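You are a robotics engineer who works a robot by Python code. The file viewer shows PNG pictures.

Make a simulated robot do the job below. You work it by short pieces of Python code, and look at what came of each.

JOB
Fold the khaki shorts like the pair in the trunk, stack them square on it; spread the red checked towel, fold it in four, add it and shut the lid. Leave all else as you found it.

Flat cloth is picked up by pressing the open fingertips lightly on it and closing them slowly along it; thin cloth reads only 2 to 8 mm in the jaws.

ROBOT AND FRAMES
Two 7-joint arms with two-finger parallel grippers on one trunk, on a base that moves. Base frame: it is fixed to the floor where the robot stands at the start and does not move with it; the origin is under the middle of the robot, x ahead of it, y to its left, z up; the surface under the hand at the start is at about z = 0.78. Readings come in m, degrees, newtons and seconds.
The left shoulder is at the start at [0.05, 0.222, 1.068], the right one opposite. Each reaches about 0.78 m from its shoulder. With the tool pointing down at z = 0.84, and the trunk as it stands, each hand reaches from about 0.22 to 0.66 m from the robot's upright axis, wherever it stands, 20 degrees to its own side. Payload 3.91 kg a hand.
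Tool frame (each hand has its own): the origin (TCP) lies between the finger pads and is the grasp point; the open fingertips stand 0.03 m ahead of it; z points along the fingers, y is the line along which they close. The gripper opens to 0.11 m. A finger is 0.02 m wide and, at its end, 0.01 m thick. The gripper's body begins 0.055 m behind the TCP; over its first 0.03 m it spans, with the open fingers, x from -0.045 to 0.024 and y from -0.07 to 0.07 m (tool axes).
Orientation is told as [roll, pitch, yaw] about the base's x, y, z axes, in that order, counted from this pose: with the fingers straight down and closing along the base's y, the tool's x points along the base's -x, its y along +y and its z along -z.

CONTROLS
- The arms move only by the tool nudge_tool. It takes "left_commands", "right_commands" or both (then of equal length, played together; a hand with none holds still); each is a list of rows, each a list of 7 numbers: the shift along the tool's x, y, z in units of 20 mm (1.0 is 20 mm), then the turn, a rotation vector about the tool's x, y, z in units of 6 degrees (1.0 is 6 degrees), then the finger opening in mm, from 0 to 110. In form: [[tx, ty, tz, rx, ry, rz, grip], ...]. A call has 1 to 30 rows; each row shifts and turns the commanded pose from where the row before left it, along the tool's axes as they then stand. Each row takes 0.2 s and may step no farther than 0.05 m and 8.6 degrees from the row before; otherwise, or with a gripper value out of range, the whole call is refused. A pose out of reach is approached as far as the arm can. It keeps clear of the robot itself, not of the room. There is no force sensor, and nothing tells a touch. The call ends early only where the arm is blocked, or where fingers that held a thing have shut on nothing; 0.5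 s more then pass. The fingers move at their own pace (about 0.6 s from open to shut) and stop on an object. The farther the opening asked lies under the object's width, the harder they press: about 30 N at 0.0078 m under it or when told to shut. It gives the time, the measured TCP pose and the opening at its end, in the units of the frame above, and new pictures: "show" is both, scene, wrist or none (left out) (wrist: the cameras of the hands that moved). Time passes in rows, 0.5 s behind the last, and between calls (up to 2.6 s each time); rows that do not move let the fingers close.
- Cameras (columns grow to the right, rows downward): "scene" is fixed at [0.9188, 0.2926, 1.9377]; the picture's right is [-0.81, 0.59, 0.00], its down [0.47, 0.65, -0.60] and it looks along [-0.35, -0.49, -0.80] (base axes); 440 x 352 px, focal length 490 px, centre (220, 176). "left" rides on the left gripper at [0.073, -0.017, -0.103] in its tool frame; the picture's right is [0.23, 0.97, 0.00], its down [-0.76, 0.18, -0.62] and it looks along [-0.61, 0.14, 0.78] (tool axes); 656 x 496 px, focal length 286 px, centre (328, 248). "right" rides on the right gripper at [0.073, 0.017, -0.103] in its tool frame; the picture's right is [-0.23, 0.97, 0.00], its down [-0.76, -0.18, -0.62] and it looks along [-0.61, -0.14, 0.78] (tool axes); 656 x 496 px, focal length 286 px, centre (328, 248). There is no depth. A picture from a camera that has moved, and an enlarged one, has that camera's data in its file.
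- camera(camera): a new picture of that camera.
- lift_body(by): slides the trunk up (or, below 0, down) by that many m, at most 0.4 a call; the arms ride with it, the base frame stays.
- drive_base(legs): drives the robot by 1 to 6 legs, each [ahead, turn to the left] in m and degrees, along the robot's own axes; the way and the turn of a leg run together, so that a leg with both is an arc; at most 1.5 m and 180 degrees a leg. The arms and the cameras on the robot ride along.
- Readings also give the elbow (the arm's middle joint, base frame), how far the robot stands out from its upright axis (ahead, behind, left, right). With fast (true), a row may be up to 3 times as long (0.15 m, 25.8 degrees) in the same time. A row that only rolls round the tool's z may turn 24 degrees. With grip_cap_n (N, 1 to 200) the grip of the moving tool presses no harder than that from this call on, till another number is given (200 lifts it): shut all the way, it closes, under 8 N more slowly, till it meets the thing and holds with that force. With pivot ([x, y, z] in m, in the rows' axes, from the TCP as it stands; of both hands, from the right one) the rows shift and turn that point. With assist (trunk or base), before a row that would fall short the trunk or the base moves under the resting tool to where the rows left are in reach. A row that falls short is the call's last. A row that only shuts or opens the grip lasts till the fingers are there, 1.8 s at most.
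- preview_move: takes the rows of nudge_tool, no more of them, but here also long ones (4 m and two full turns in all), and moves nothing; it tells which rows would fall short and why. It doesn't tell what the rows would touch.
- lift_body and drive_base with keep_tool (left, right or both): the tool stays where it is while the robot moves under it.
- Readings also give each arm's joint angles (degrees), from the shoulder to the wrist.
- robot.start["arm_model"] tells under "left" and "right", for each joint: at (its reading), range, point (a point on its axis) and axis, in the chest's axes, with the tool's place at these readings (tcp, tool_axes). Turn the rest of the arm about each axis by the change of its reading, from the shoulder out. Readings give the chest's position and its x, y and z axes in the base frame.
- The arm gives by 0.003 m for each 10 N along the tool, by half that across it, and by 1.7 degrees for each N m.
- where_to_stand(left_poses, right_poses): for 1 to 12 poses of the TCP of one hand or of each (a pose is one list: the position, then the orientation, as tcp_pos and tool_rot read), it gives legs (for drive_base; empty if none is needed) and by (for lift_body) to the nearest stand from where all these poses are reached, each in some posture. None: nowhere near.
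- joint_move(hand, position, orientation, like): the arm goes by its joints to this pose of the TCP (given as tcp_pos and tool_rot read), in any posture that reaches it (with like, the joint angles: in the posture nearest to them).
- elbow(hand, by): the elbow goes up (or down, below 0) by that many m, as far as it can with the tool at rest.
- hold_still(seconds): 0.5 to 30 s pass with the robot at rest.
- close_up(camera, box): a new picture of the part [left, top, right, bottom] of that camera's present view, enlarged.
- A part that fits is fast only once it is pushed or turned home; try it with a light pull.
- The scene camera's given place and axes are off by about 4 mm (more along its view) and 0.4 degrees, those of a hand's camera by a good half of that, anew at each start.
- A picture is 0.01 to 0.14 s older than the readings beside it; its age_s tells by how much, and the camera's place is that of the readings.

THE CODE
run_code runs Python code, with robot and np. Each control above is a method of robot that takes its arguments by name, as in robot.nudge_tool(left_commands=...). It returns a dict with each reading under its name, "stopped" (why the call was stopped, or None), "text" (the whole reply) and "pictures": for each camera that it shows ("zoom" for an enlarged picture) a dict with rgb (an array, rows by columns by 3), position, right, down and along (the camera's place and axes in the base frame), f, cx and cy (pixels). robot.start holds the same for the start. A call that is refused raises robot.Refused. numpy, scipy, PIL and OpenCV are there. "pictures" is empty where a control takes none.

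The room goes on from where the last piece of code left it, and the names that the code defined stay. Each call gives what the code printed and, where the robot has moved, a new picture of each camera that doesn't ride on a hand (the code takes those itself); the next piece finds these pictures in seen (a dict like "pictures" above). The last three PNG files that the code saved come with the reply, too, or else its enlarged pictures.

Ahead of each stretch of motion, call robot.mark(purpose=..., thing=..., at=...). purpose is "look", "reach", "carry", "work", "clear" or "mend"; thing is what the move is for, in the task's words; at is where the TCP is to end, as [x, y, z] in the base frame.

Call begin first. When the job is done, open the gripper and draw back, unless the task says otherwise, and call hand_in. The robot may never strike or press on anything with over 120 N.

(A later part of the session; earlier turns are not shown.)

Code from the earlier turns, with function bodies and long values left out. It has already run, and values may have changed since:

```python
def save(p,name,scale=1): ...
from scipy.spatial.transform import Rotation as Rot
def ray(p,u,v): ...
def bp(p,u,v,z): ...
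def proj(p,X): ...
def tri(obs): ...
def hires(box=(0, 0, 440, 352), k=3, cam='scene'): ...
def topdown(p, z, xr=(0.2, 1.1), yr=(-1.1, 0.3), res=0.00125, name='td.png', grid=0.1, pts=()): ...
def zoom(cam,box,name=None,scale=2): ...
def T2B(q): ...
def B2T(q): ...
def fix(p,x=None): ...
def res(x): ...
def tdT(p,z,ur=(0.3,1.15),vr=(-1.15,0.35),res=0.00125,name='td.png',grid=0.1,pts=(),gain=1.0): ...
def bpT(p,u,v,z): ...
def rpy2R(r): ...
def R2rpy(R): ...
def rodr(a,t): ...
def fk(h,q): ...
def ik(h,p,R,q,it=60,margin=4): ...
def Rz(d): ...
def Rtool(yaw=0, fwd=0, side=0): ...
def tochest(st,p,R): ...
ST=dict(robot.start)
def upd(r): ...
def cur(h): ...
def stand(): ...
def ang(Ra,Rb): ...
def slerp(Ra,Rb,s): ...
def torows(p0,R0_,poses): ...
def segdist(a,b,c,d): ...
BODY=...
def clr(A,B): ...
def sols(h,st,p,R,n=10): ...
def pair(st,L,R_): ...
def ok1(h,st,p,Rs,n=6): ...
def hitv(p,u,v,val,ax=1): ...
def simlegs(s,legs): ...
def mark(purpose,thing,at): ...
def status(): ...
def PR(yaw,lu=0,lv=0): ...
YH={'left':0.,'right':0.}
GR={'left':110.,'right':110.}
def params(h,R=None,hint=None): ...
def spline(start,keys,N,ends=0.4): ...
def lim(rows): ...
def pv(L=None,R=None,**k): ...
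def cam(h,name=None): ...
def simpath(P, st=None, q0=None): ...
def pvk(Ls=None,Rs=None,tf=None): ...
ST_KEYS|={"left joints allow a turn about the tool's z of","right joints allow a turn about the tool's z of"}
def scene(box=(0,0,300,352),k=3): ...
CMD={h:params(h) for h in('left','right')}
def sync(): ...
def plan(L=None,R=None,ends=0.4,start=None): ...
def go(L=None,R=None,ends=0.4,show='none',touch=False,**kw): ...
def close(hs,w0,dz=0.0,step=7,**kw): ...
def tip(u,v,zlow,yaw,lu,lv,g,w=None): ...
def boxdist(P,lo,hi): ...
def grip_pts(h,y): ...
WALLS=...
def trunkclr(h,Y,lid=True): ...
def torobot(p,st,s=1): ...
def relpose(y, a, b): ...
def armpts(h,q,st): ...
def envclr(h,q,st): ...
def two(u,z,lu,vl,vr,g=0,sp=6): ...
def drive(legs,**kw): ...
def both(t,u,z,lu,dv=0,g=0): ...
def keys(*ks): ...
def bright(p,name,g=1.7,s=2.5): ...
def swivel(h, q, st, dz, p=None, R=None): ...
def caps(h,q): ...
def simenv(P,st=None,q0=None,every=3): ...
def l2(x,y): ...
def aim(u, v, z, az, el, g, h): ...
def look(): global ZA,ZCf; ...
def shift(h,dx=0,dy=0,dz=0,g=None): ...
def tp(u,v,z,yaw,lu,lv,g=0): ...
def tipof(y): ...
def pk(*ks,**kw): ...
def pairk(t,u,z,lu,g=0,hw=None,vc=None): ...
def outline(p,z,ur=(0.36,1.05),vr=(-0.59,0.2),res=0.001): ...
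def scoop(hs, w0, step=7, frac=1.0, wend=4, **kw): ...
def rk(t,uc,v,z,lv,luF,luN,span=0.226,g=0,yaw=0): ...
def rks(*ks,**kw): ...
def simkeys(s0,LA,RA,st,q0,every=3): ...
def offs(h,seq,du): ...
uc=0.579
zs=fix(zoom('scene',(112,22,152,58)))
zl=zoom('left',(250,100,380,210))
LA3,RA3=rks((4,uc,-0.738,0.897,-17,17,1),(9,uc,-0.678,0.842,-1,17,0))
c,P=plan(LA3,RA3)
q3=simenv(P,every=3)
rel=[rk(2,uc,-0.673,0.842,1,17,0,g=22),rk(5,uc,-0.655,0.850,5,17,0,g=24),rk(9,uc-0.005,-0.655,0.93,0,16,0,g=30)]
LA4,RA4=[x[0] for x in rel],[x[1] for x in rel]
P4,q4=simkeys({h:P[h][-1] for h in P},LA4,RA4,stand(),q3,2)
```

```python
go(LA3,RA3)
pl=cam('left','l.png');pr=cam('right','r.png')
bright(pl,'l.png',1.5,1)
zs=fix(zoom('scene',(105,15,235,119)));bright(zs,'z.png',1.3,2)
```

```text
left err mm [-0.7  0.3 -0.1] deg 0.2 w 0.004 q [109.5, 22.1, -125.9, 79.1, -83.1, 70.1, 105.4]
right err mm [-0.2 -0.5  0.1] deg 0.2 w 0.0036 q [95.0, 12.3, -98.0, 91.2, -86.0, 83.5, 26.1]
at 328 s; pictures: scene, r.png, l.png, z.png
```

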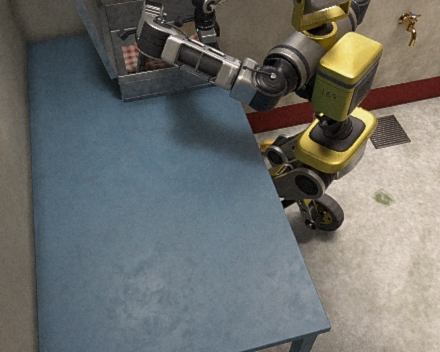

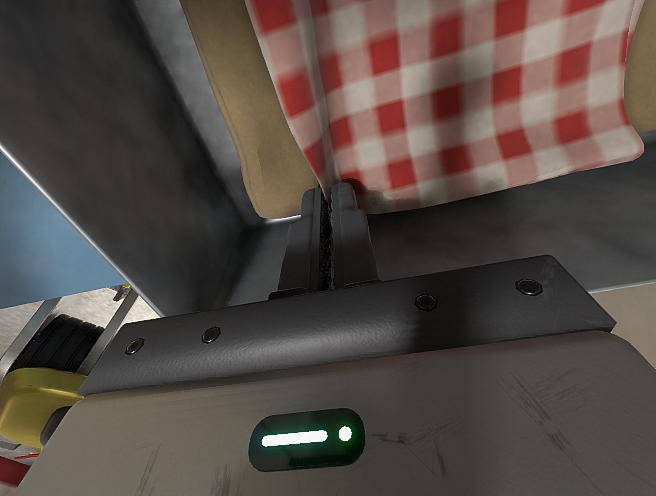

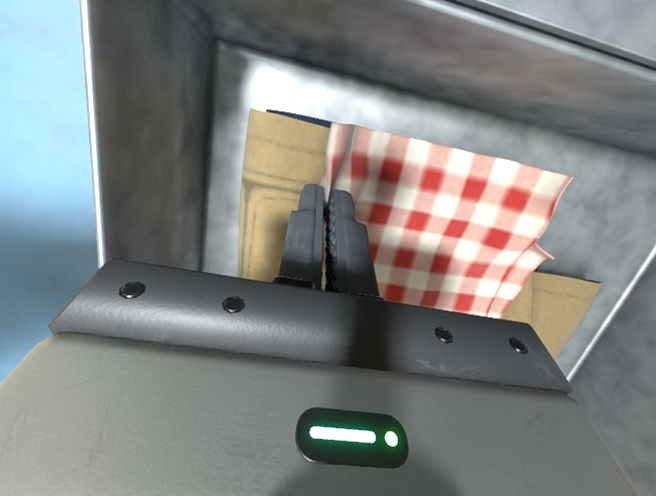

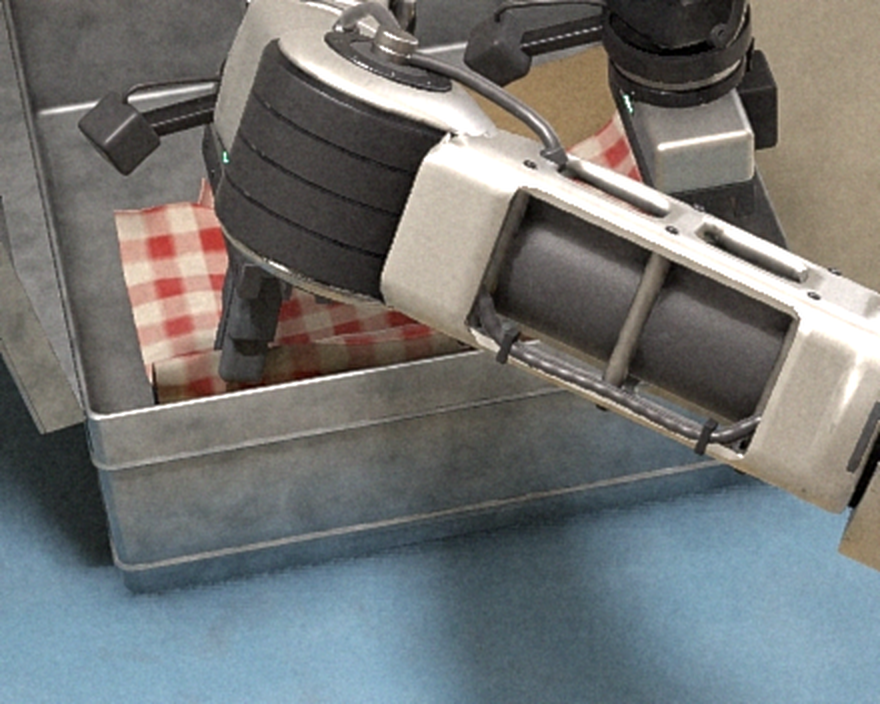

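```python
LA=LA4[:2]+[(9,tp(0.685,-0.655,0.93,178,16,0,30)),(16,tp(0.685,-0.64,1.04,165,17,-14,44))]
RA=RA4[:2]+[(9,tp(0.46,-0.657,0.93,-180,0,0,30)),(12,tp(0.41,-0.665,0.975,-180,-2,0,34)),(16,tp(0.29,-0.69,0.98,-182,-2,-4,40))]
c,P=plan(LA,RA);print(robot.preview_move(**c)['text'],lim(c['left_commands']),lim(c['right_commands']))
q=simenv(P,every=2)
for h in P: print(h,trunkclr(h,P[h]))
```

```text
every row is in reach (np.float64(0.0252), np.float64(3.16)) (np.float64(0.0369), np.float64(1.72))
2 e0.000 aa0.025 body 0.202 0.185 L [0.025, 0.024, 0.24] R [0.202, 0.021, 0.138] [109, 22, -126, 79, -82, 72, 105] [94, 12, -97, 91, -85, 83, 25]
4 e0.000 aa0.025 body 0.202 0.185 L [0.026, 0.026, 0.247] R [0.202, 0.021, 0.138] [110, 22, -127, 79, -81, 75, 104] [94, 12, -96, 91, -83, 83, 25]
6 e0.000 aa0.025 body 0.203 0.184 L [0.029, 0.031, 0.252] R [0.205, 0.02, 0.139] [112, 23, -126, 80, -80, 76, 103] [95, 12, -95, 92, -81, 84, 26]
8 e0.000 aa0.025 body 0.206 0.183 L [0.039, 0.037, 0.257] R [0.216, 0.025, 0.143] [117, 25, -124, 83, -78, 79, 101] [101, 12, -92, 92, -79, 89, 28]
10 e0.000 aa0.036 body 0.210 0.185 L [0.047, 0.061, 0.265] R [0.234, 0.05, 0.144] [122, 28, -122, 85, -77, 80, 99] [105, 13, -89, 93, -75, 93, 28]
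12 e0.000 aa0.076 body 0.214 0.170 L [0.053, 0.091, 0.28] R [0.274, 0.071, 0.134] [126, 32, -120, 88, -77, 80, 95] [108, 19, -87, 100, -71, 97, 29]
14 e0.000 aa0.139 body 0.219 0.139 L [0.059, 0.119, 0.296] R [0.339, 0.098, 0.118] [130, 35, -118, 91, -77, 80, 90] [109, 31, -86, 113, -70, 98, 32]
16 e0.000 aa0.196 body 0.221 0.113 L [0.063, 0.139, 0.307] R [0.394, 0.138, 0.114] [132, 37, -117, 93, -77, 80, 87] [111, 41, -85, 123, -69, 100, 33]
left [0.016 0.017 0.02  0.025 0.026 0.024 0.027 0.029 0.042 0.046 0.048 0.05
 0.053 0.055 0.057 0.058]
right [0.031 0.031 0.031 0.03  0.026 0.025 0.028 0.031 0.044 0.057 0.072 0.081
 0.086 0.103 0.125 0.142]
at 328 s; pictures: scene
```

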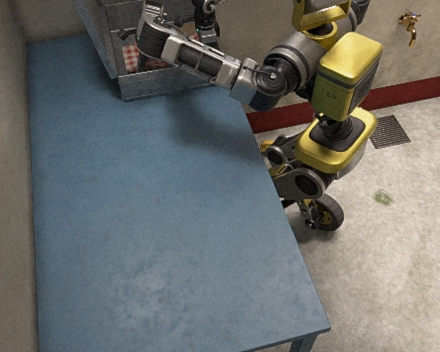

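```python
mark('clear','red checked towel',[0.676,-0.633,1.068])
go(LA,RA)
pl=cam('left','l.png');pr=cam('right','r.png')
tdT(pl,0.828,(0.40,0.80),(-1.0,-0.58),0.0006,'tdl.png',0.05,gain=1.4)
```

```text
left err mm [ 0.5  0.5 -0.1] deg 0.4 w 0.0432 q [130.6, 37.8, -114.4, 92.4, -78.0, 80.9, 87.1]
right err mm [-0.1 -0.1  0.5] deg 0.3 w 0.0402 q [111.2, 41.8, -85.3, 123.5, -68.9, 100.2, 32.6]
at 332 s; pictures: scene, l.png, r.png, tdl.png
```

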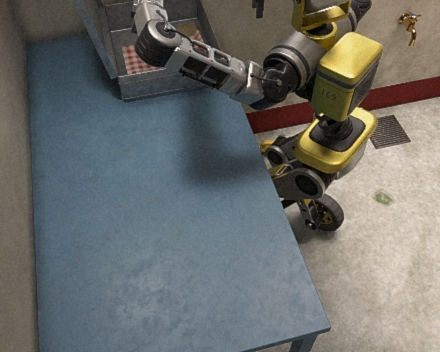

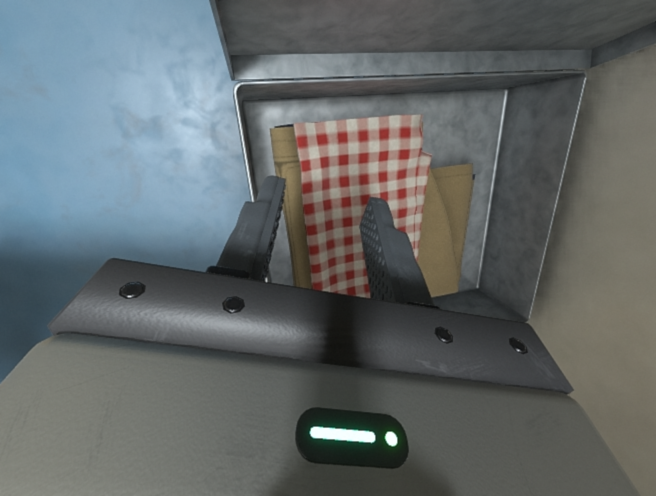

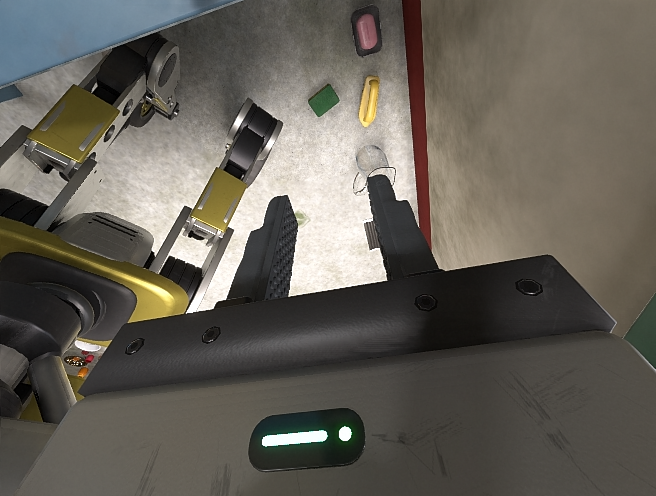

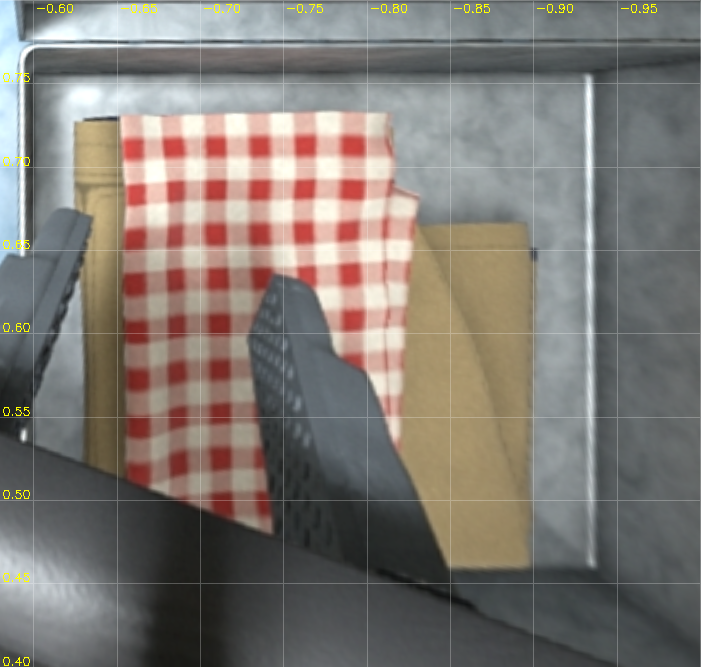

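```python
zl=zoom('left',(260,95,490,270));bright(zl,'zl.png',1.4,1)
zh=zoom('left',(180,0,330,115));bright(zh,'zh.png',1.4,1)
zs=fix(zoom('scene',(60,0,190,104)));bright(zs,'z.png',1.4,2)
```

```text
at 332 s; pictures: zl.png, zh.png, z.png
```

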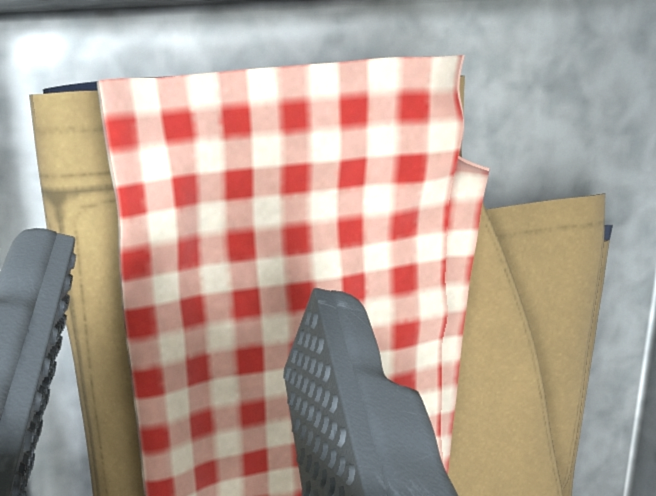

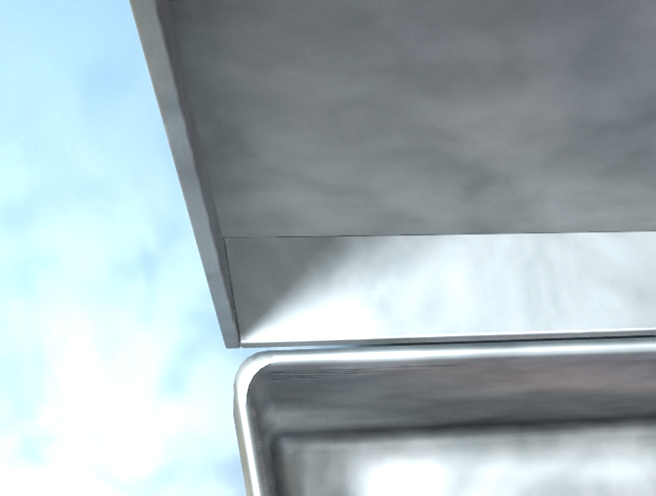

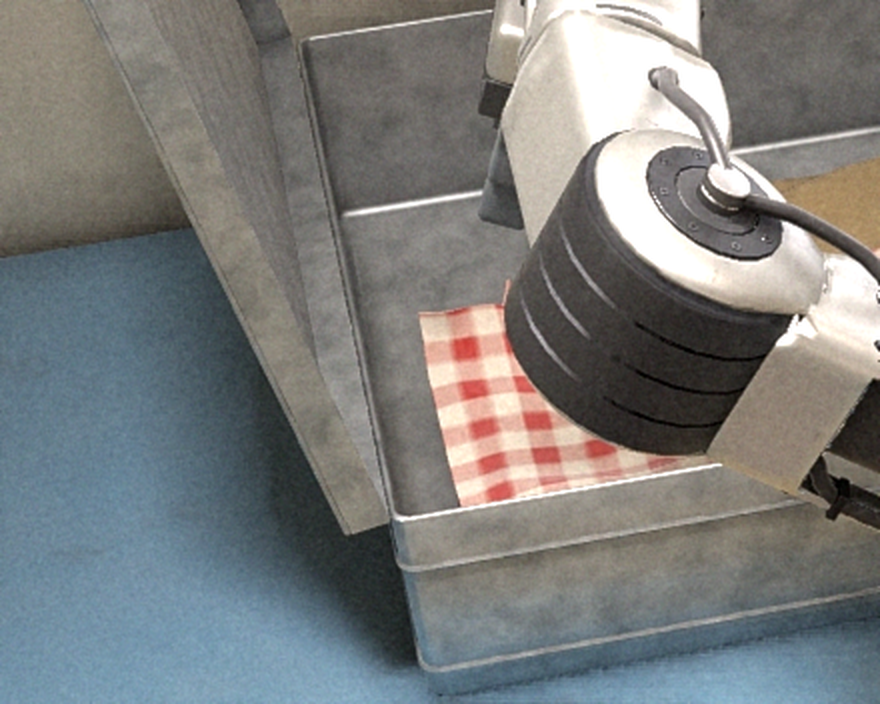

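```python
for xy in [(388,523),(345,534),(123,0),(80,0),(395,517),(255,262)]:
    print(xy,hitv(zs,xy[0]/2,xy[1]/2,-0.596,1).round(4))
print('hinge corner',B2T(tri([(zs,388/2,523/2),(zh,227,347)])[0]).round(4), hitv(zh,227,347,-0.596,1).round(4), bpT(zh,227,347,0.893).round(4))
for xy in [(131,0),(158,0),(180,150)]: print(xy,hitv(zh,*xy,0.80,0).round(4))
print('right hinge end',bpT(pl,586,72,0.893).round(4))
```

```text
(388, 523) [ 0.7648 -0.596   0.895 ]
(345, 534) [ 0.7849 -0.596   0.8929]
(123, 0) [ 0.8204 -0.596   1.1752]
(80, 0) [ 0.8363 -0.596   1.1779]
(395, 517) [ 0.7611 -0.596   0.8978]
(255, 262) [ 0.7952 -0.596   1.0465]
hinge corner [ 0.7649 -0.5944  0.8964] [ 0.7591 -0.596   0.9336] [ 0.7654 -0.5942  0.893 ]
(131, 0) [ 0.8    -0.5914  0.9518]
(158, 0) [ 0.8    -0.5951  0.952 ]
(180, 150) [ 0.8    -0.5912  0.885 ]
right hinge end [ 0.7634 -0.9743  0.893 ]
at 332 s; pictures: none, as the robot has not moved
```

```python
HG=np.array([0.765,0,0.895]);VS=-0.5945
def lidpose(th,r,beta,ov=0.024,n=0.0095):
    t,b=np.radians(th),np.radians(beta)
    er=np.array([-np.cos(t),0,np.sin(t)]);en=np.array([np.sin(t),0,np.cos(t)]);ev=np.array([0,1.,0])
    z=-np.cos(b)*ev+np.sin(b)*er;x=np.cos(b)*er+np.sin(b)*ev;y=np.cross(z,x)
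    tipc=HG+r*er+n*en+(VS-ov)*ev
    return tipc-0.03*z,np.stack([x,y,z],1)
st=stand()
for r_ in (0.25,0.28,0.31):
  for b0,b1 in ((0,0),(0,25),(15,35),(-15,30),(30,30)):
    q=np.array([120,60,-110,90,-80,40,0.]);out=[];E=0
    for th in np.linspace(101,4,12):
        p,R=lidpose(th,r_,b1+(b0-b1)*th/101)
        for _ in range(3 if th>100 else 1): q,e=ik('left',*tochest(st,p,R),q,margin=1)
        E=max(E,e);out.append(q.round().astype(int).tolist())
    print(r_,b0,b1,'E%.3f'%E,'body %.3f'%clr(caps('left',q)[1:],BODY),out[0],out[6],out[-1])
```

```text
0.25 0 0 E0.014 body 0.120 [96, 77, -85, 90, -22, 26, -53] [73, 82, -68, 138, -163, 19, 33] [-11, 38, -19, 140, -163, 22, -71]
0.25 0 25 E0.000 body 0.154 [96, 77, -85, 90, -22, 26, -53] [27, 76, -26, 132, -23, -1, -119] [3, 54, -23, 126, -56, 20, -159]
0.25 15 35 E0.000 body 0.177 [55, 73, -45, 93, 3, 19, -86] [18, 63, -16, 123, -10, 16, -141] [11, 55, -28, 118, -40, 33, -171]
0.25 -15 30 E0.000 body 0.163 [111, 72, -94, 82, -41, 43, -33] [31, 77, -29, 134, -163, 8, 24] [38, 70, -65, 123, -163, -19, -42]
0.25 30 30 E0.000 body 0.167 [30, 48, -6, 93, -28, 21, -77] [14, 43, -3, 120, -48, 31, -110] [0, 38, -9, 121, -69, 43, -150]
0.28 0 0 E0.032 body 0.098 [101, 75, -86, 86, -27, 29, -47] [106, 81, -96, 141, -163, 23, 38] [-13, 29, -21, 143, -163, 27, -80]
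0.28 0 25 E0.000 body 0.131 [101, 75, -86, 86, -27, 29, -47] [100, 82, -100, 135, -58, -13, -75] [80, 68, -116, 131, -99, -26, -103]
0.28 15 35 E0.000 body 0.153 [67, 74, -54, 91, -1, 19, -79] [22, 65, -19, 128, -8, 10, -139] [13, 56, -33, 123, -41, 26, -171]
0.28 -15 30 E0.000 body 0.140 [114, 69, -94, 78, -42, 47, -30] [46, 79, -40, 138, -163, 13, 29] [32, 67, -61, 128, -163, -13, -45]
0.28 30 30 E0.000 body 0.143 [36, 53, -11, 92, -22, 19, -77] [17, 50, -8, 124, -44, 22, -110] [1, 43, -17, 126, -69, 33, -150]
0.31 0 0 E0.049 body 0.078 [106, 73, -87, 83, -30, 33, -42] [114, 78, -98, 143, -155, 28, 37] [-17, 20, -24, 143, -163, 28, -90]
0.31 0 25 E0.002 body 0.110 [106, 73, -87, 83, -30, 33, -42] [48, 76, -39, 139, -163, 13, 29] [18, 61, -49, 135, -163, 0, -52]
0.31 15 35 E0.000 body 0.130 [78, 74, -62, 89, -6, 20, -71] [29, 67, -24, 132, -12, 4, -132] [14, 56, -38, 127, -46, 20, -168]
0.31 -15 30 E0.005 body 0.118 [117, 66, -93, 72, -43, 51, -29] [69, 79, -58, 141, -163, 18, 34] [28, 64, -58, 132, -163, -7, -49]
0.31 30 30 E0.000 body 0.121 [43, 57, -18, 90, -17, 17, -77] [23, 56, -14, 129, -40, 13, -109] [5, 49, -28, 130, -70, 22, -148]
at 332 s; pictures: none, as the robot has not moved
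```

```python
def lidpose(th,r,beta,gam=0,ov=0.024,n=0.0095):
    t,b,g=np.radians([th,beta,gam])
    er=np.array([-np.cos(t),0,np.sin(t)]);en=np.array([np.sin(t),0,np.cos(t)]);ev=np.array([0,1.,0])
    z0=-np.cos(b)*ev+np.sin(b)*er;x=np.cos(b)*er+np.sin(b)*ev
    z=np.cos(g)*z0-np.sin(g)*en;y=np.cross(z,x)
    edge=HG+r*er+n*en+VS*ev            # where the lid's side face crosses the fork's middle
    tipc=edge+z*ov/np.cos(b)
    return tipc-0.03*z,np.stack([x,y,z],1)
from scipy.spatial.transform import Slerp
def trial(r_,b0,b1,g0,g1,n=10):
    q=np.array(ST['left_joint angles'],float);p0,R0_=cur('left');p1,R1=lidpose(101,r_,b0,g0,ov=-0.04)
    S=Slerp([0,1],Rot.from_matrix([R0_,R1]));Q=[q.copy()];E=0
    for s in np.linspace(0,1,7)[1:]:
        q,e=ik('left',*tochest(st,p0+(p1-p0)*s,S(s).as_matrix()),q,margin=1);E=max(E,e);Q.append(q.copy())
    for th in np.linspace(101,4,n):
        s=th/101;p,R=lidpose(th,r_,b1+(b0-b1)*s,g1+(g0-g1)*s)
        q,e=ik('left',*tochest(st,p,R),q,margin=1);E=max(E,e);Q.append(q.copy())
    Q=np.array(Q);return Q,E
import itertools,time
res=[];t0=time.time()
for r_,b0,b1,g0,g1 in itertools.product((0.27,),(-40,-20,0),(0,20,40),(-20,0,20),(0,15,30)):
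    Q,E=trial(r_,b0,b1,g0,g1)
    res.append((round(np.abs(np.diff(Q,axis=0)).sum()),round(E,3),round(np.abs(Q[:,5]).min()),round(Q[:,3].max()),round(np.abs(Q[:,4]).max()),round(np.abs(Q[:,6]).max()),(r_,b0,b1,g0,g1)))
res.sort()
for x in [x for x in res if x[1]<0.002][:20]: print(x)
print(time.time()-t0)
```

```text
(547, np.float64(0.0), 10, 141, 163, 87, (0.27, -20, 20, -20, 30))
(618, np.float64(0.0), 13, 140, 141, 87, (0.27, -20, 20, 0, 30))
(631, np.float64(0.0), 19, 142, 146, 87, (0.27, -40, 20, 0, 30))
(640, np.float64(0.0), 3, 137, 163, 87, (0.27, -40, 40, -20, 30))
(687, np.float64(0.0), 13, 130, 86, 131, (0.27, -20, 40, 0, 30))
(707, np.float64(0.0), 11, 134, 80, 126, (0.27, -40, 40, 0, 30))
(745, np.float64(0.0), 22, 129, 82, 128, (0.27, -20, 40, 20, 30))
(755, np.float64(0.0), 0, 140, 97, 153, (0.27, 0, 20, 0, 15))
(762, np.float64(0.0), 1, 139, 163, 87, (0.27, 0, 20, -20, 30))
(778, np.float64(0.0), 19, 140, 136, 87, (0.27, -20, 20, 20, 30))
(782, np.float64(0.0), 1, 140, 97, 118, (0.27, 0, 20, 0, 0))
(786, np.float64(0.0), 18, 127, 97, 147, (0.27, 0, 40, 0, 30))
(789, np.float64(0.0), 21, 127, 89, 136, (0.27, 0, 40, 20, 30))
(797, np.float64(0.0), 0, 133, 163, 87, (0.27, -20, 40, -20, 30))
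(827, np.float64(0.0), 18, 128, 89, 171, (0.27, 0, 40, 20, 15))
(829, np.float64(0.0), 13, 143, 163, 87, (0.27, -20, 20, 0, 15))
(834, np.float64(0.0), 12, 132, 82, 163, (0.27, -20, 40, 20, 15))
(844, np.float64(0.0), 8, 140, 163, 87, (0.27, 0, 20, -20, 15))
(849, np.float64(0.0), 3, 134, 86, 139, (0.27, -20, 40, 0, 15))
(870, np.float64(0.0), 11, 129, 97, 171, (0.27, 0, 40, 0, 15))
3.3246710300445557
at 332 s; pictures: none, as the robot has not moved
```

```python
st0=stand()
def trial(st,r_,b0,b1,g0,g1,n=9):
    q=np.array(ST['left_joint angles'],float);y=relpose(CMD['left'],st0[:3],st[:3]);p0,R0_=np.array(y[:3]),PR(*y[3:6]);p1,R1=lidpose(101,r_,b0,g0,ov=-0.04)
    S=Slerp([0,1],Rot.from_matrix([R0_,R1]));Q=[q.copy()];E=0
    for s in np.linspace(0,1,6)[1:]:
        q,e=ik('left',*tochest(st,p0+(p1-p0)*s,S(s).as_matrix()),q,margin=1);E=max(E,e);Q.append(q.copy())
    for th in np.linspace(101,4,n):
        s=th/101;p,R=lidpose(th,r_,b1+(b0-b1)*s,g1+(g0-g1)*s)
        q,e=ik('left',*tochest(st,p,R),q,margin=1);E=max(E,e);Q.append(q.copy())
    return np.array(Q),E
for legs in ([[-0.10,0]],[[-0.15,0]],[[-0.15,-10]],[[-0.2,0]]):
    st=np.append(simlegs(st0,legs),st0[3]);res=[]
    for r_,b0,b1,g0,g1 in itertools.product((0.27,),(-40,-20,0),(-30,-15,0,15),(-25,-10,5),(0,15,25)):
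        Q,E=trial(st,r_,b0,b1,g0,g1)
        res.append((round(np.abs(np.diff(Q,axis=0)).sum()),round(float(E),3),round(np.abs(Q[:,5]).min()),round(Q[:,3].min()),round(Q[:,3].max()),round(np.abs(Q[:,4]).max()),round(np.abs(Q[:,6]).max()),(r_,b0,b1,g0,g1)))
    res.sort();print(legs,st.round(3))
    for x in [x for x in res if x[1]<0.002][:8]: print('  ',x)
```

```text
[[-0.1, 0]] [  0.141  -0.267 -52.7     1.072]
   (523, 0.0, 8, 79, 132, 163, 87, (0.27, 0, -30, -25, 25))
   (556, 0.0, 8, 79, 127, 163, 87, (0.27, 0, 0, -25, 25))
   (571, 0.0, 31, 68, 132, 163, 87, (0.27, -20, -30, -25, 25))
   (589, 0.0, 48, 47, 131, 162, 87, (0.27, -40, -30, -25, 25))
   (601, 0.0, 22, 68, 129, 163, 87, (0.27, -20, 0, -25, 25))
   (620, 0.0, 9, 68, 122, 163, 87, (0.27, -20, 15, -25, 25))
   (626, 0.0, 2, 79, 120, 163, 87, (0.27, 0, 15, -25, 25))
   (633, 0.0, 34, 47, 130, 163, 87, (0.27, -40, 0, -25, 25))
[[-0.15, 0]] [  0.111  -0.227 -52.7     1.072]
   (636, 0.0, 28, 47, 121, 162, 87, (0.27, -20, -30, -25, 25))
   (644, 0.0, 17, 47, 117, 163, 87, (0.27, -20, 0, -25, 25))
   (674, 0.0, 9, 62, 108, 114, 87, (0.27, 0, 15, -25, 25))
   (677, 0.0, 5, 62, 121, 163, 87, (0.27, 0, -30, -25, 25))
   (678, 0.0, 3, 47, 111, 163, 87, (0.27, -20, 15, -25, 25))
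   (686, 0.0, 9, 62, 109, 114, 91, (0.27, 0, 15, -25, 15))
   (708, 0.0, 6, 19, 110, 115, 87, (0.27, -20, 15, -10, 25))
   (722, 0.0, 22, 47, 121, 163, 87, (0.27, -20, -15, -25, 25))
[[-0.15, -10]] [  0.122  -0.22  -62.7     1.072]
   (555, 0.0, 9, 76, 130, 163, 87, (0.27, 0, -30, -25, 25))
   (584, 0.0, 33, 64, 129, 162, 87, (0.27, -20, -30, -25, 25))
   (598, 0.0, 9, 76, 125, 163, 87, (0.27, 0, 0, -25, 25))
   (604, 0.0, 51, 41, 129, 162, 87, (0.27, -40, -30, -25, 25))
   (619, 0.0, 23, 64, 126, 163, 87, (0.27, -20, 0, -25, 25))
   (647, 0.0, 8, 64, 120, 163, 87, (0.27, -20, 15, -25, 25))
   (651, 0.0, 8, 49, 119, 146, 87, (0.27, -20, 15, -10, 25))
   (660, 0.0, 33, 41, 127, 163, 87, (0.27, -40, 0, -25, 25))
[[-0.2, 0]] [  0.081  -0.187 -52.7     1.072]
   (714, 0.0, 6, 36, 96, 108, 87, (0.27, 0, 15, -25, 15))
   (743, 0.0, 6, 36, 95, 108, 103, (0.27, 0, 15, -25, 25))
   (813, 0.0, 8, 36, 109, 161, 87, (0.27, 0, -30, -25, 25))
   (819, 0.0, 7, 36, 105, 108, 109, (0.27, 0, 0, -25, 15))
   (833, 0.0, 2, 36, 104, 108, 113, (0.27, 0, 0, -25, 25))
   (845, 0.0, 0, 36, 97, 108, 87, (0.27, 0, 15, -25, 0))
   (882, 0.0, 2, 36, 105, 108, 105, (0.27, 0, 0, -25, 0))
   (910, 0.0, 7, 36, 108, 108, 130, (0.27, 0, -15, -25, 25))
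at 332 s; pictures: none, as the robot has not moved
```

```python
for legs in ([],[[-0.08,0]]):
    st=np.append(simlegs(st0,legs),st0[3]);res=[]
    for r_,b0,b1,g0,g1 in itertools.product((0.25,0.28),(-45,-30),(-20,0,15,30),(-25,-10,5),(40,50)):
        Q,E=trial(st,r_,b0,b1,g0,g1)
        res.append((round(np.abs(np.diff(Q,axis=0)).sum()),round(float(E),3),round(np.abs(Q[:,5]).min()),round(Q[:,3].min()),round(Q[:,3].max()),round(np.abs(Q[:,4]).max()),round(np.abs(Q[:,6]).max()),(r_,b0,b1,g0,g1),Q[-1].round().astype(int).tolist()))
    res.sort();print(legs,st.round(3))
    for x in [x for x in res if x[1]<0.002][:14]: print('  ',x)
```

```text
[] [  0.202  -0.346 -52.7     1.072]
   (404, 0.0, 51, 82, 143, 130, 87, (0.25, -45, -20, -25, 50), [120, 43, -121, 142, -130, 61, 8])
   (424, 0.0, 42, 92, 143, 130, 87, (0.25, -30, -20, -25, 50), [121, 42, -123, 142, -130, 59, 8])
   (439, 0.0, 37, 82, 141, 125, 87, (0.25, -45, 0, -25, 50), [118, 54, -122, 140, -125, 44, -21])
   (442, 0.0, 30, 92, 140, 125, 87, (0.25, -30, 0, -25, 50), [120, 54, -124, 140, -125, 43, -21])
   (469, 0.0, 25, 82, 137, 109, 87, (0.25, -45, 15, -25, 50), [118, 58, -123, 136, -109, 33, -51])
   (475, 0.0, 23, 88, 140, 117, 87, (0.28, -30, 15, -25, 50), [119, 54, -123, 139, -117, 34, -39])
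   (480, 0.0, 29, 77, 141, 117, 87, (0.28, -45, 15, -25, 50), [117, 54, -121, 139, -117, 36, -39])
   (487, 0.0, 15, 92, 139, 133, 87, (0.25, -30, 15, -25, 40), [121, 61, -132, 138, -133, 23, -34])
   (487, 0.0, 19, 92, 136, 109, 87, (0.25, -30, 15, -25, 50), [120, 58, -126, 135, -109, 32, -52])
   (488, 0.0, 52, 69, 141, 129, 87, (0.25, -45, -20, -10, 50), [117, 44, -118, 141, -129, 63, 5])
   (489, 0.0, 34, 82, 140, 123, 87, (0.25, -30, 0, -10, 50), [115, 55, -118, 140, -123, 46, -25])
   (489, 0.0, 40, 69, 140, 123, 87, (0.25, -45, 0, -10, 50), [113, 56, -116, 140, -123, 48, -25])
   (490, 0.0, 21, 82, 141, 133, 87, (0.25, -45, 15, -25, 40), [119, 62, -130, 138, -133, 24, -35])
   (496, 0.001, 20, 88, 143, 142, 87, (0.28, -30, 15, -25, 40), [117, 58, -128, 142, -142, 28, -23])
[[-0.08, 0]] [  0.153  -0.283 -52.7     1.072]
   (427, 0.0, 36, 70, 125, 125, 87, (0.25, -30, -20, -25, 50), [117, 40, -122, 125, -125, 51, -5])
   (441, 0.0, 44, 56, 125, 125, 87, (0.25, -45, -20, -25, 50), [117, 41, -121, 125, -125, 52, -5])
   (446, 0.0, 39, 64, 128, 125, 87, (0.28, -30, -20, -25, 50), [118, 36, -121, 127, -125, 54, 1])
   (451, 0.0, 24, 70, 123, 114, 87, (0.25, -30, 0, -25, 50), [115, 48, -121, 122, -114, 36, -37])
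   (461, 0.0, 35, 70, 130, 144, 87, (0.25, -30, -20, -25, 40), [115, 42, -124, 130, -144, 53, 8])
   (467, 0.0, 28, 64, 126, 119, 87, (0.28, -30, 0, -25, 50), [115, 45, -120, 125, -119, 39, -28])
   (470, 0.0, 31, 56, 123, 114, 87, (0.25, -45, 0, -25, 50), [115, 48, -120, 122, -114, 37, -36])
   (476, 0.0, 22, 70, 127, 139, 87, (0.25, -30, 0, -25, 40), [115, 51, -125, 126, -139, 31, -17])
   (476, 0.0, 48, 47, 128, 125, 87, (0.28, -45, -20, -25, 50), [117, 36, -120, 127, -125, 55, 2])
   (481, 0.0, 45, 56, 130, 144, 87, (0.25, -45, -20, -25, 40), [115, 42, -123, 130, -144, 54, 8])
   (490, 0.0, 39, 64, 133, 144, 87, (0.28, -30, -20, -25, 40), [115, 37, -123, 132, -144, 58, 14])
   (497, 0.0, 27, 64, 131, 142, 87, (0.28, -30, 0, -25, 40), [113, 48, -123, 130, -142, 36, -11])
   (498, 0.0, 29, 56, 128, 139, 87, (0.25, -45, 0, -25, 40), [114, 51, -124, 127, -139, 32, -17])
   (502, 0.0, 34, 47, 127, 119, 87, (0.28, -45, 0, -25, 50), [115, 45, -119, 126, -119, 40, -27])
at 332 s; pictures: none, as the robot has not moved
```

```python
def lidframe(th):
    t=np.radians(th);return np.array([-np.cos(t),0,np.sin(t)]),np.array([np.sin(t),0,np.cos(t)])
ev=np.array([0,1.,0]);TK=0.0195
LB=[((0,0,TK-0.0035),(0.345,0.385,TK)),((0,0,0),(0.345,0.0035,TK)),((0.341,0,0),(0.345,0.385,TK))]  # r,a,n boxes
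def lidpts(th,r):
    er,en=lidframe(th);pts=[]
    for rr in np.arange(r-0.06,r+0.06,0.002):
        for a,n_ in [(0,0),(0.0035,0),(0,TK/2)]+[(a,TK) for a in np.arange(0,0.09,0.002)]:
            pts.append(HG+rr*er+n_*en+(VS-a)*ev)
    return np.array(pts)
def fork(th,r,beta,gam,s,c=0.005):
    er,en=lidframe(th);b,g=np.radians([beta,gam])
    z0=-np.cos(b)*ev+np.sin(b)*er;x=np.cos(b)*er+np.sin(b)*ev;z=np.cos(g)*z0-np.sin(g)*en;y=np.cross(z,x);R=np.stack([x,y,z],1)
    cs=[HG+r*er+n_*en+VS*ev for n_ in(0,TK)];c0=max(cs,key=lambda p:p@z)
    p=c0+z*(s-0.03);Q=(lidpts(th,r)-p)@R;Q=Q[(np.abs(Q[:,0])<=0.011)&(Q[:,2]<=0.031)]
    lo,hi=Q[:,1].min(),Q[:,1].max()
    return p+y*(lo+hi)/2,R,(hi-lo+2*c)*1000
def handpts(p,R,w):
    w=w/2000;F=[[x,sg*(w+t),z] for x in(-0.01,0,0.01) for sg in(-1,1) for z in np.arange(0.03,-0.056,-0.003) for t in(0,np.interp(-z,[-0.03,-0.01,0],[0.009,0.011,0.016]))]
    B=[[x,yy,z] for x in np.linspace(-0.045,0.024,8) for yy in np.linspace(-0.07,0.07,15) for z in(-0.055,-0.07,-0.085,-0.105)]
    B+=[[0.078+a,-0.017+b,-0.108+c] for a in(-0.022,0,0.022) for b in(-0.022,0,0.022) for c in(-0.022,0,0.022)]
    B+=[[0.045*np.cos(a),0.045*np.sin(a),z] for a in np.linspace(0,6.28,9) for z in(-0.13,-0.16,-0.19,-0.23)]
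    return np.array(F)@R.T+p,np.array(B)@R.T+p
def lidclr(P,th):
    er,en=lidframe(th);D=P-HG;Q=np.stack([D@er,VS-P[:,1],D@en],1)
    return min(boxdist(Q,np.array(a),np.array(b)).min() for a,b in LB)
def boxclr(P): return min(boxdist(P,np.array(a),np.array(b)).min() for a,b in WALLS)
def arcpose(th,r=0.24):
    s=np.clip((th-8)/93,0,1)
    return fork(th,r,4+(-38-4)*s,48+(-22-48)*s,0.026)
print(WALLS)
st=stand();q=np.array(ST['left_joint angles'],float)
pF,RF,wF=arcpose(101.2);pP=pF-0.06*RF[:,2]
p0,R0_=cur('left');S=Slerp([0,1],Rot.from_matrix([R0_,RF]))
print(pF,RF.round(2),wF,ang(R0_,RF))
from scipy.interpolate import CubicSpline
mid=np.array([0.725,-0.535,1.135])
cs=CubicSpline([0,7,13],[p0,mid,pP],bc_type=((1,np.zeros(3)),(1,np.zeros(3))))
APP=[(cs(i),S(min(1,0.5-0.5*np.cos(np.pi*i/13))*0.5+0.5*i/13).as_matrix(),44+(wF+14-44)*i/13) for i in range(1,14)]
for p,R,w in APP:
    F,B=handpts(p,R,w);q,e=ik('left',*tochest(st,p,R),q,margin=1)
    print(p.round(3),'%.3f %.3f e%.3f'%(lidclr(F,101.2),lidclr(B,101.2),e),q.round().astype(int).tolist())
for th in np.linspace(101.2,8,13):
    p,R,w=arcpose(th);F,B=handpts(p,R,w);q,e=ik('left',*tochest(st,p,R),q,margin=1)
    print(round(th),p.round(3),round(w),'fing %.4f body %.3f box %.3f %.3f e%.3f'%(lidclr(F,th),lidclr(B,th),boxclr(F),boxclr(B),e),q.round().astype(int).tolist(),'self %.3f'%clr(caps('left',q)[1:],BODY))
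rows=torows(CMD['left'][:3],PR(*CMD['left'][3:6]),APP);print(lim(rows))
```

```text
[([0.416, -0.604, 0.78], [0.764, -0.595, 0.894]), ([0.416, -0.988, 0.78], [0.764, -0.979, 0.894]), ([0.416, -0.988, 0.78], [0.425, -0.595, 0.894]), ([0.755, -0.988, 0.78], [0.764, -0.595, 0.894])]
[ 0.82015818 -0.5945347   1.12871025] [[ 0.15 -0.95  0.26]
 [-0.62 -0.3  -0.73]
 [ 0.77 -0.05 -0.63]] 35.570927991131896 63.119368469517845
[ 0.678 -0.628  1.07 ] 0.087 0.065 e0.000 [131, 40, -114, 95, -79, 80, 86]
[ 0.68  -0.616  1.077] 0.084 0.067 e0.000 [133, 43, -114, 98, -81, 80, 83]
[ 0.684 -0.6    1.086] 0.080 0.071 e0.000 [135, 47, -114, 102, -82, 80, 79]
[ 0.691 -0.581  1.098] 0.077 0.077 e0.000 [138, 52, -114, 105, -83, 80, 73]
[ 0.7   -0.562  1.111] 0.077 0.085 e0.000 [140, 57, -113, 108, -85, 80, 66]
[ 0.711 -0.546  1.123] 0.076 0.091 e0.000 [142, 61, -112, 109, -85, 80, 58]
[ 0.725 -0.535  1.135] 0.073 0.095 e0.000 [143, 65, -111, 108, -85, 78, 49]
[ 0.742 -0.531  1.145] 0.065 0.096 e0.000 [142, 67, -111, 106, -85, 76, 40]
[ 0.759 -0.532  1.153] 0.053 0.093 e0.000 [142, 68, -110, 103, -84, 73, 30]
[ 0.777 -0.537  1.159] 0.043 0.090 e0.000 [140, 69, -109, 99, -83, 70, 21]
[ 0.791 -0.543  1.163] 0.034 0.086 e0.000 [138, 68, -109, 95, -81, 68, 14]
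[ 0.801 -0.548  1.166] 0.027 0.079 e0.000 [137, 68, -108, 92, -79, 66, 7]
[ 0.805 -0.551  1.167] 0.023 0.076 e0.000 [136, 68, -108, 91, -78, 64, 3]
101 [ 0.82  -0.595  1.129] 36 fing 0.0047 body 0.023 box 0.210 0.236 e0.000 [129, 63, -110, 87, -78, 56, 3] self 0.246
93 [ 0.788 -0.594  1.135] 34 fing 0.0049 body 0.030 box 0.213 0.234 e0.000 [131, 67, -110, 97, -82, 51, 5] self 0.248
86 [ 0.756 -0.593  1.136] 32 fing 0.0050 body 0.035 box 0.215 0.227 e0.000 [132, 70, -109, 105, -86, 47, 5] self 0.250
78 [ 0.724 -0.592  1.133] 31 fing 0.0050 body 0.040 box 0.212 0.218 e0.000 [132, 73, -109, 112, -89, 43, 3] self 0.251
70 [ 0.692 -0.591  1.126] 30 fing 0.0050 body 0.044 box 0.204 0.205 e0.000 [131, 76, -109, 118, -91, 39, 0] self 0.243
62 [ 0.664 -0.592  1.114] 33 fing 0.0050 body 0.045 box 0.190 0.190 e0.000 [130, 77, -110, 123, -93, 35, -6] self 0.230
55 [ 0.637 -0.594  1.099] 37 fing 0.0050 body 0.046 box 0.172 0.174 e0.000 [128, 77, -111, 126, -93, 32, -13] self 0.218
47 [ 0.612 -0.595  1.08 ] 40 fing 0.0050 body 0.046 box 0.150 0.157 e0.000 [127, 76, -112, 129, -93, 30, -21] self 0.207
39 [ 0.59  -0.598  1.059] 44 fing 0.0049 body 0.046 box 0.125 0.141 e0.000 [125, 74, -113, 131, -92, 29, -29] self 0.197
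31 [ 0.57  -0.601  1.035] 49 fing 0.0047 body 0.047 box 0.098 0.125 e0.000 [124, 71, -114, 132, -93, 29, -35] self 0.188
24 [ 0.553 -0.604  1.009] 54 fing 0.0046 body 0.046 box 0.068 0.110 e0.000 [122, 67, -116, 132, -95, 31, -40] self 0.175
16 [ 0.54  -0.609  0.981] 61 fing 0.0044 body 0.046 box 0.037 0.095 e0.000 [121, 62, -118, 132, -99, 34, -43] self 0.164
8 [ 0.529 -0.614  0.951] 70 fing 0.0041 body 0.042 box 0.004 0.077 e0.000 [120, 55, -119, 131, -104, 37, -44] self 0.159
(np.float64(0.0243), np.float64(6.23))
at 332 s; pictures: none, as the robot has not moved
```

```python
def runposes(h,poses,**kw):
    rows=torows(PC[0],PC[1],poses);print(lim(rows))
    r=upd(robot.nudge_tool(**{h+'_commands':rows},show='none',**kw))
    p,R=cur(h);print('err',((p-poses[-1][0])*1000).round(1),round(ang(R,poses[-1][1]),1),'w',ST[h+'_gripper_width'],ST[h+'_joint angles'],r['stopped'],[s for s in r['text'].split('\n') if s.split(':')[0] not in ST_KEYS])
    if r['stopped']: PC[0],PC[1]=p,R
    else: PC[0],PC[1]=np.array(poses[-1][0]),poses[-1][1]
    GR[h]=float(poses[-1][2]);CMD[h]=params(h);YH[h]=CMD[h][3];return r
PC=[CMD['left'][:3].copy(),PR(*CMD['left'][3:6])]
ARC=[arcpose(th) for th in np.linspace(101.2,12,14)]
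print(robot.preview_move(left_commands=torows(PC[0],PC[1],APP+[(pF,RF,wF)]+ARC[1:]))['text'])
mark('reach','trunk lid',pF)
runposes('left',APP)
pl=cam('left','l.png');bright(pl,'l.png',1.3,1)
```

```text
every row is in reach
(np.float64(0.0243), np.float64(6.23))
err [-0.1 -0.6  0.9] 0.4 w 0.0492 [136.7, 67.4, -108.8, 91.0, -77.5, 63.7, 3.0] None []
at 335 s; pictures: scene, l.png
```

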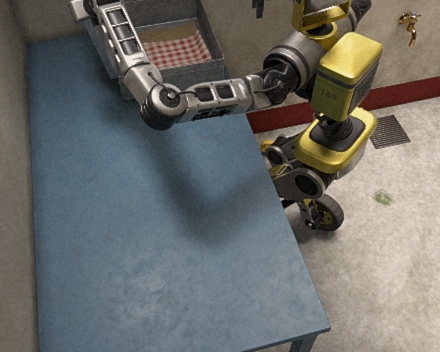

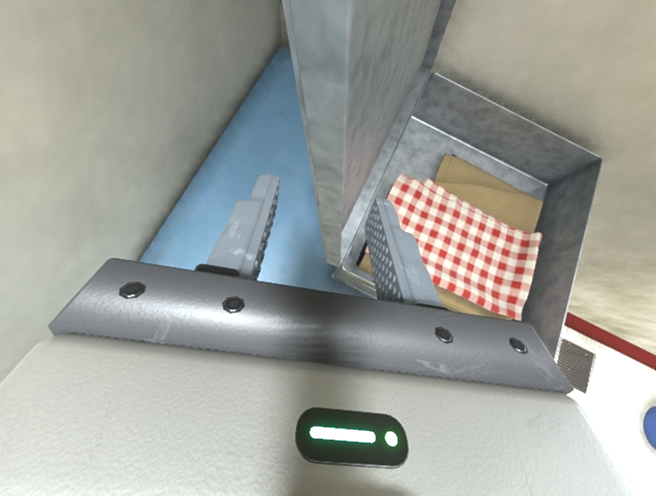

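```python
from PIL import Image,ImageDraw
def proj(p,PT):
    d=T2B(PT)-np.array(p['position']);z=d@np.array(p['along'])
    return p['cx']+p['f']*(d@np.array(p['right']))/z,p['cy']+p['f']*(d@np.array(p['down']))/z
def overlay(p,th,name,s=2,g=1.3):
    im=Image.fromarray(np.clip(np.asarray(p['rgb'])*g,0,255).astype(np.uint8));im=im.resize((im.width*s,im.height*s));D=ImageDraw.Draw(im)
    er,en=lidframe(th)
    for rr in np.arange(0,0.345,0.02):
        for n_ in(0,TK):
            x,y=proj(p,HG+rr*er+n_*en+VS*ev);D.ellipse([x*s-3,y*s-3,x*s+3,y*s+3],outline='yellow' if abs(rr-0.24)>0.001 else 'red')
    for u_ in np.arange(0.425,0.77,0.02):
        for v_ in(VS-0.002,-0.977):
            x,y=proj(p,[u_,v_,0.894]);D.ellipse([x*s-2,y*s-2,x*s+2,y*s+2],outline='lime')
    im.save(name)
overlay(pl,101.2,'ov.png')
zt=zoom('left',(350,130,590,340));bright(zt,'zt.png',1.2,1)
```

```text
at 335 s; pictures: ov.png, zt.png
```

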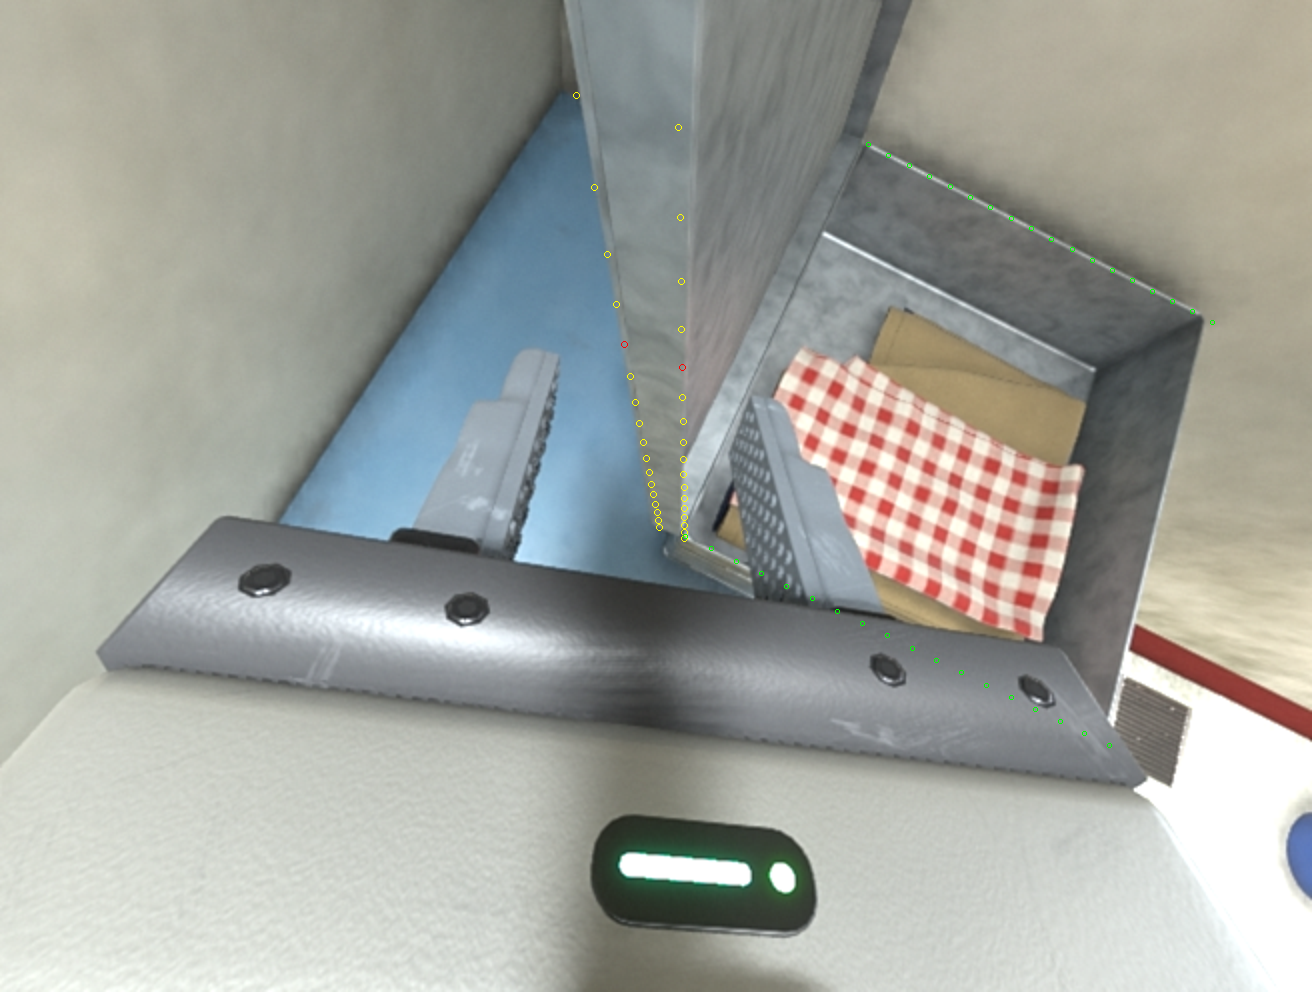

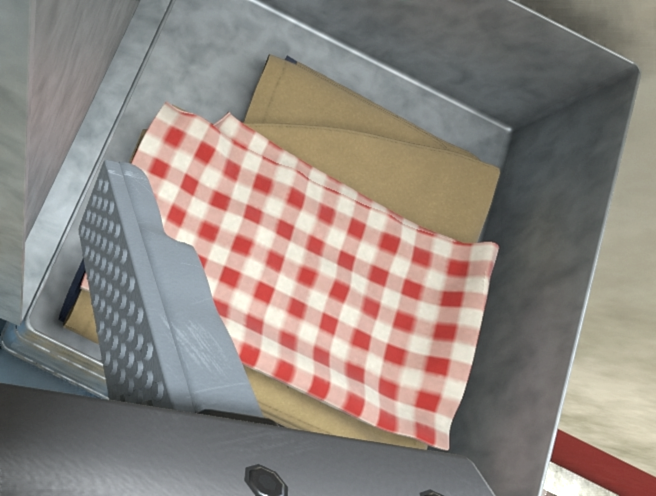

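```python
mark('work','trunk lid',arcpose(10)[0])
INS=[(pP+(pF-pP)*s,RF,wF+14*(1-s**3)) for s in(0.25,0.55,0.85,1.0)]
runposes('left',INS+[arcpose(th) for th in(99.5,96,91.5,86,80,74.5,71)])
pl=cam('left');overlay(pl,71,'ov.png',s=1)
```

```text
(np.float64(0.0251), np.float64(6.06))
err [-1.5 -0.9  0.3] 0.6 w 0.0302 [131.8, 74.7, -110.0, 117.7, -91.5, 38.9, 0.7] None []
at 337 s; pictures: scene, ov.png
```

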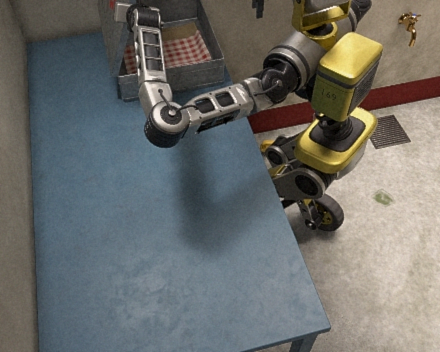

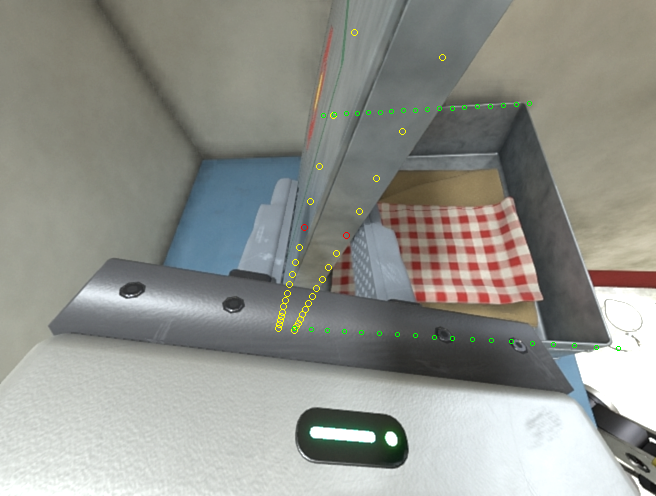

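```python
runposes('left',[arcpose(th) for th in(68,63,57,51,45,39,33,27.5,22.5,18.5,15.5,13.5)])
pl=cam('left');overlay(pl,12.3,'ov.png',s=2)
zs=fix(zoom('scene',(105,0,245,112)));bright(zs,'z.png',1.3,2)
```

```text
(np.float64(0.024), np.float64(7.45))
err [ 0.6  0.8 -2.1] 0.6 w 0.0616 [121.4, 59.3, -119.1, 131.7, -100.6, 34.0, -43.5] None []
at 340 s; pictures: scene, ov.png, z.png
```

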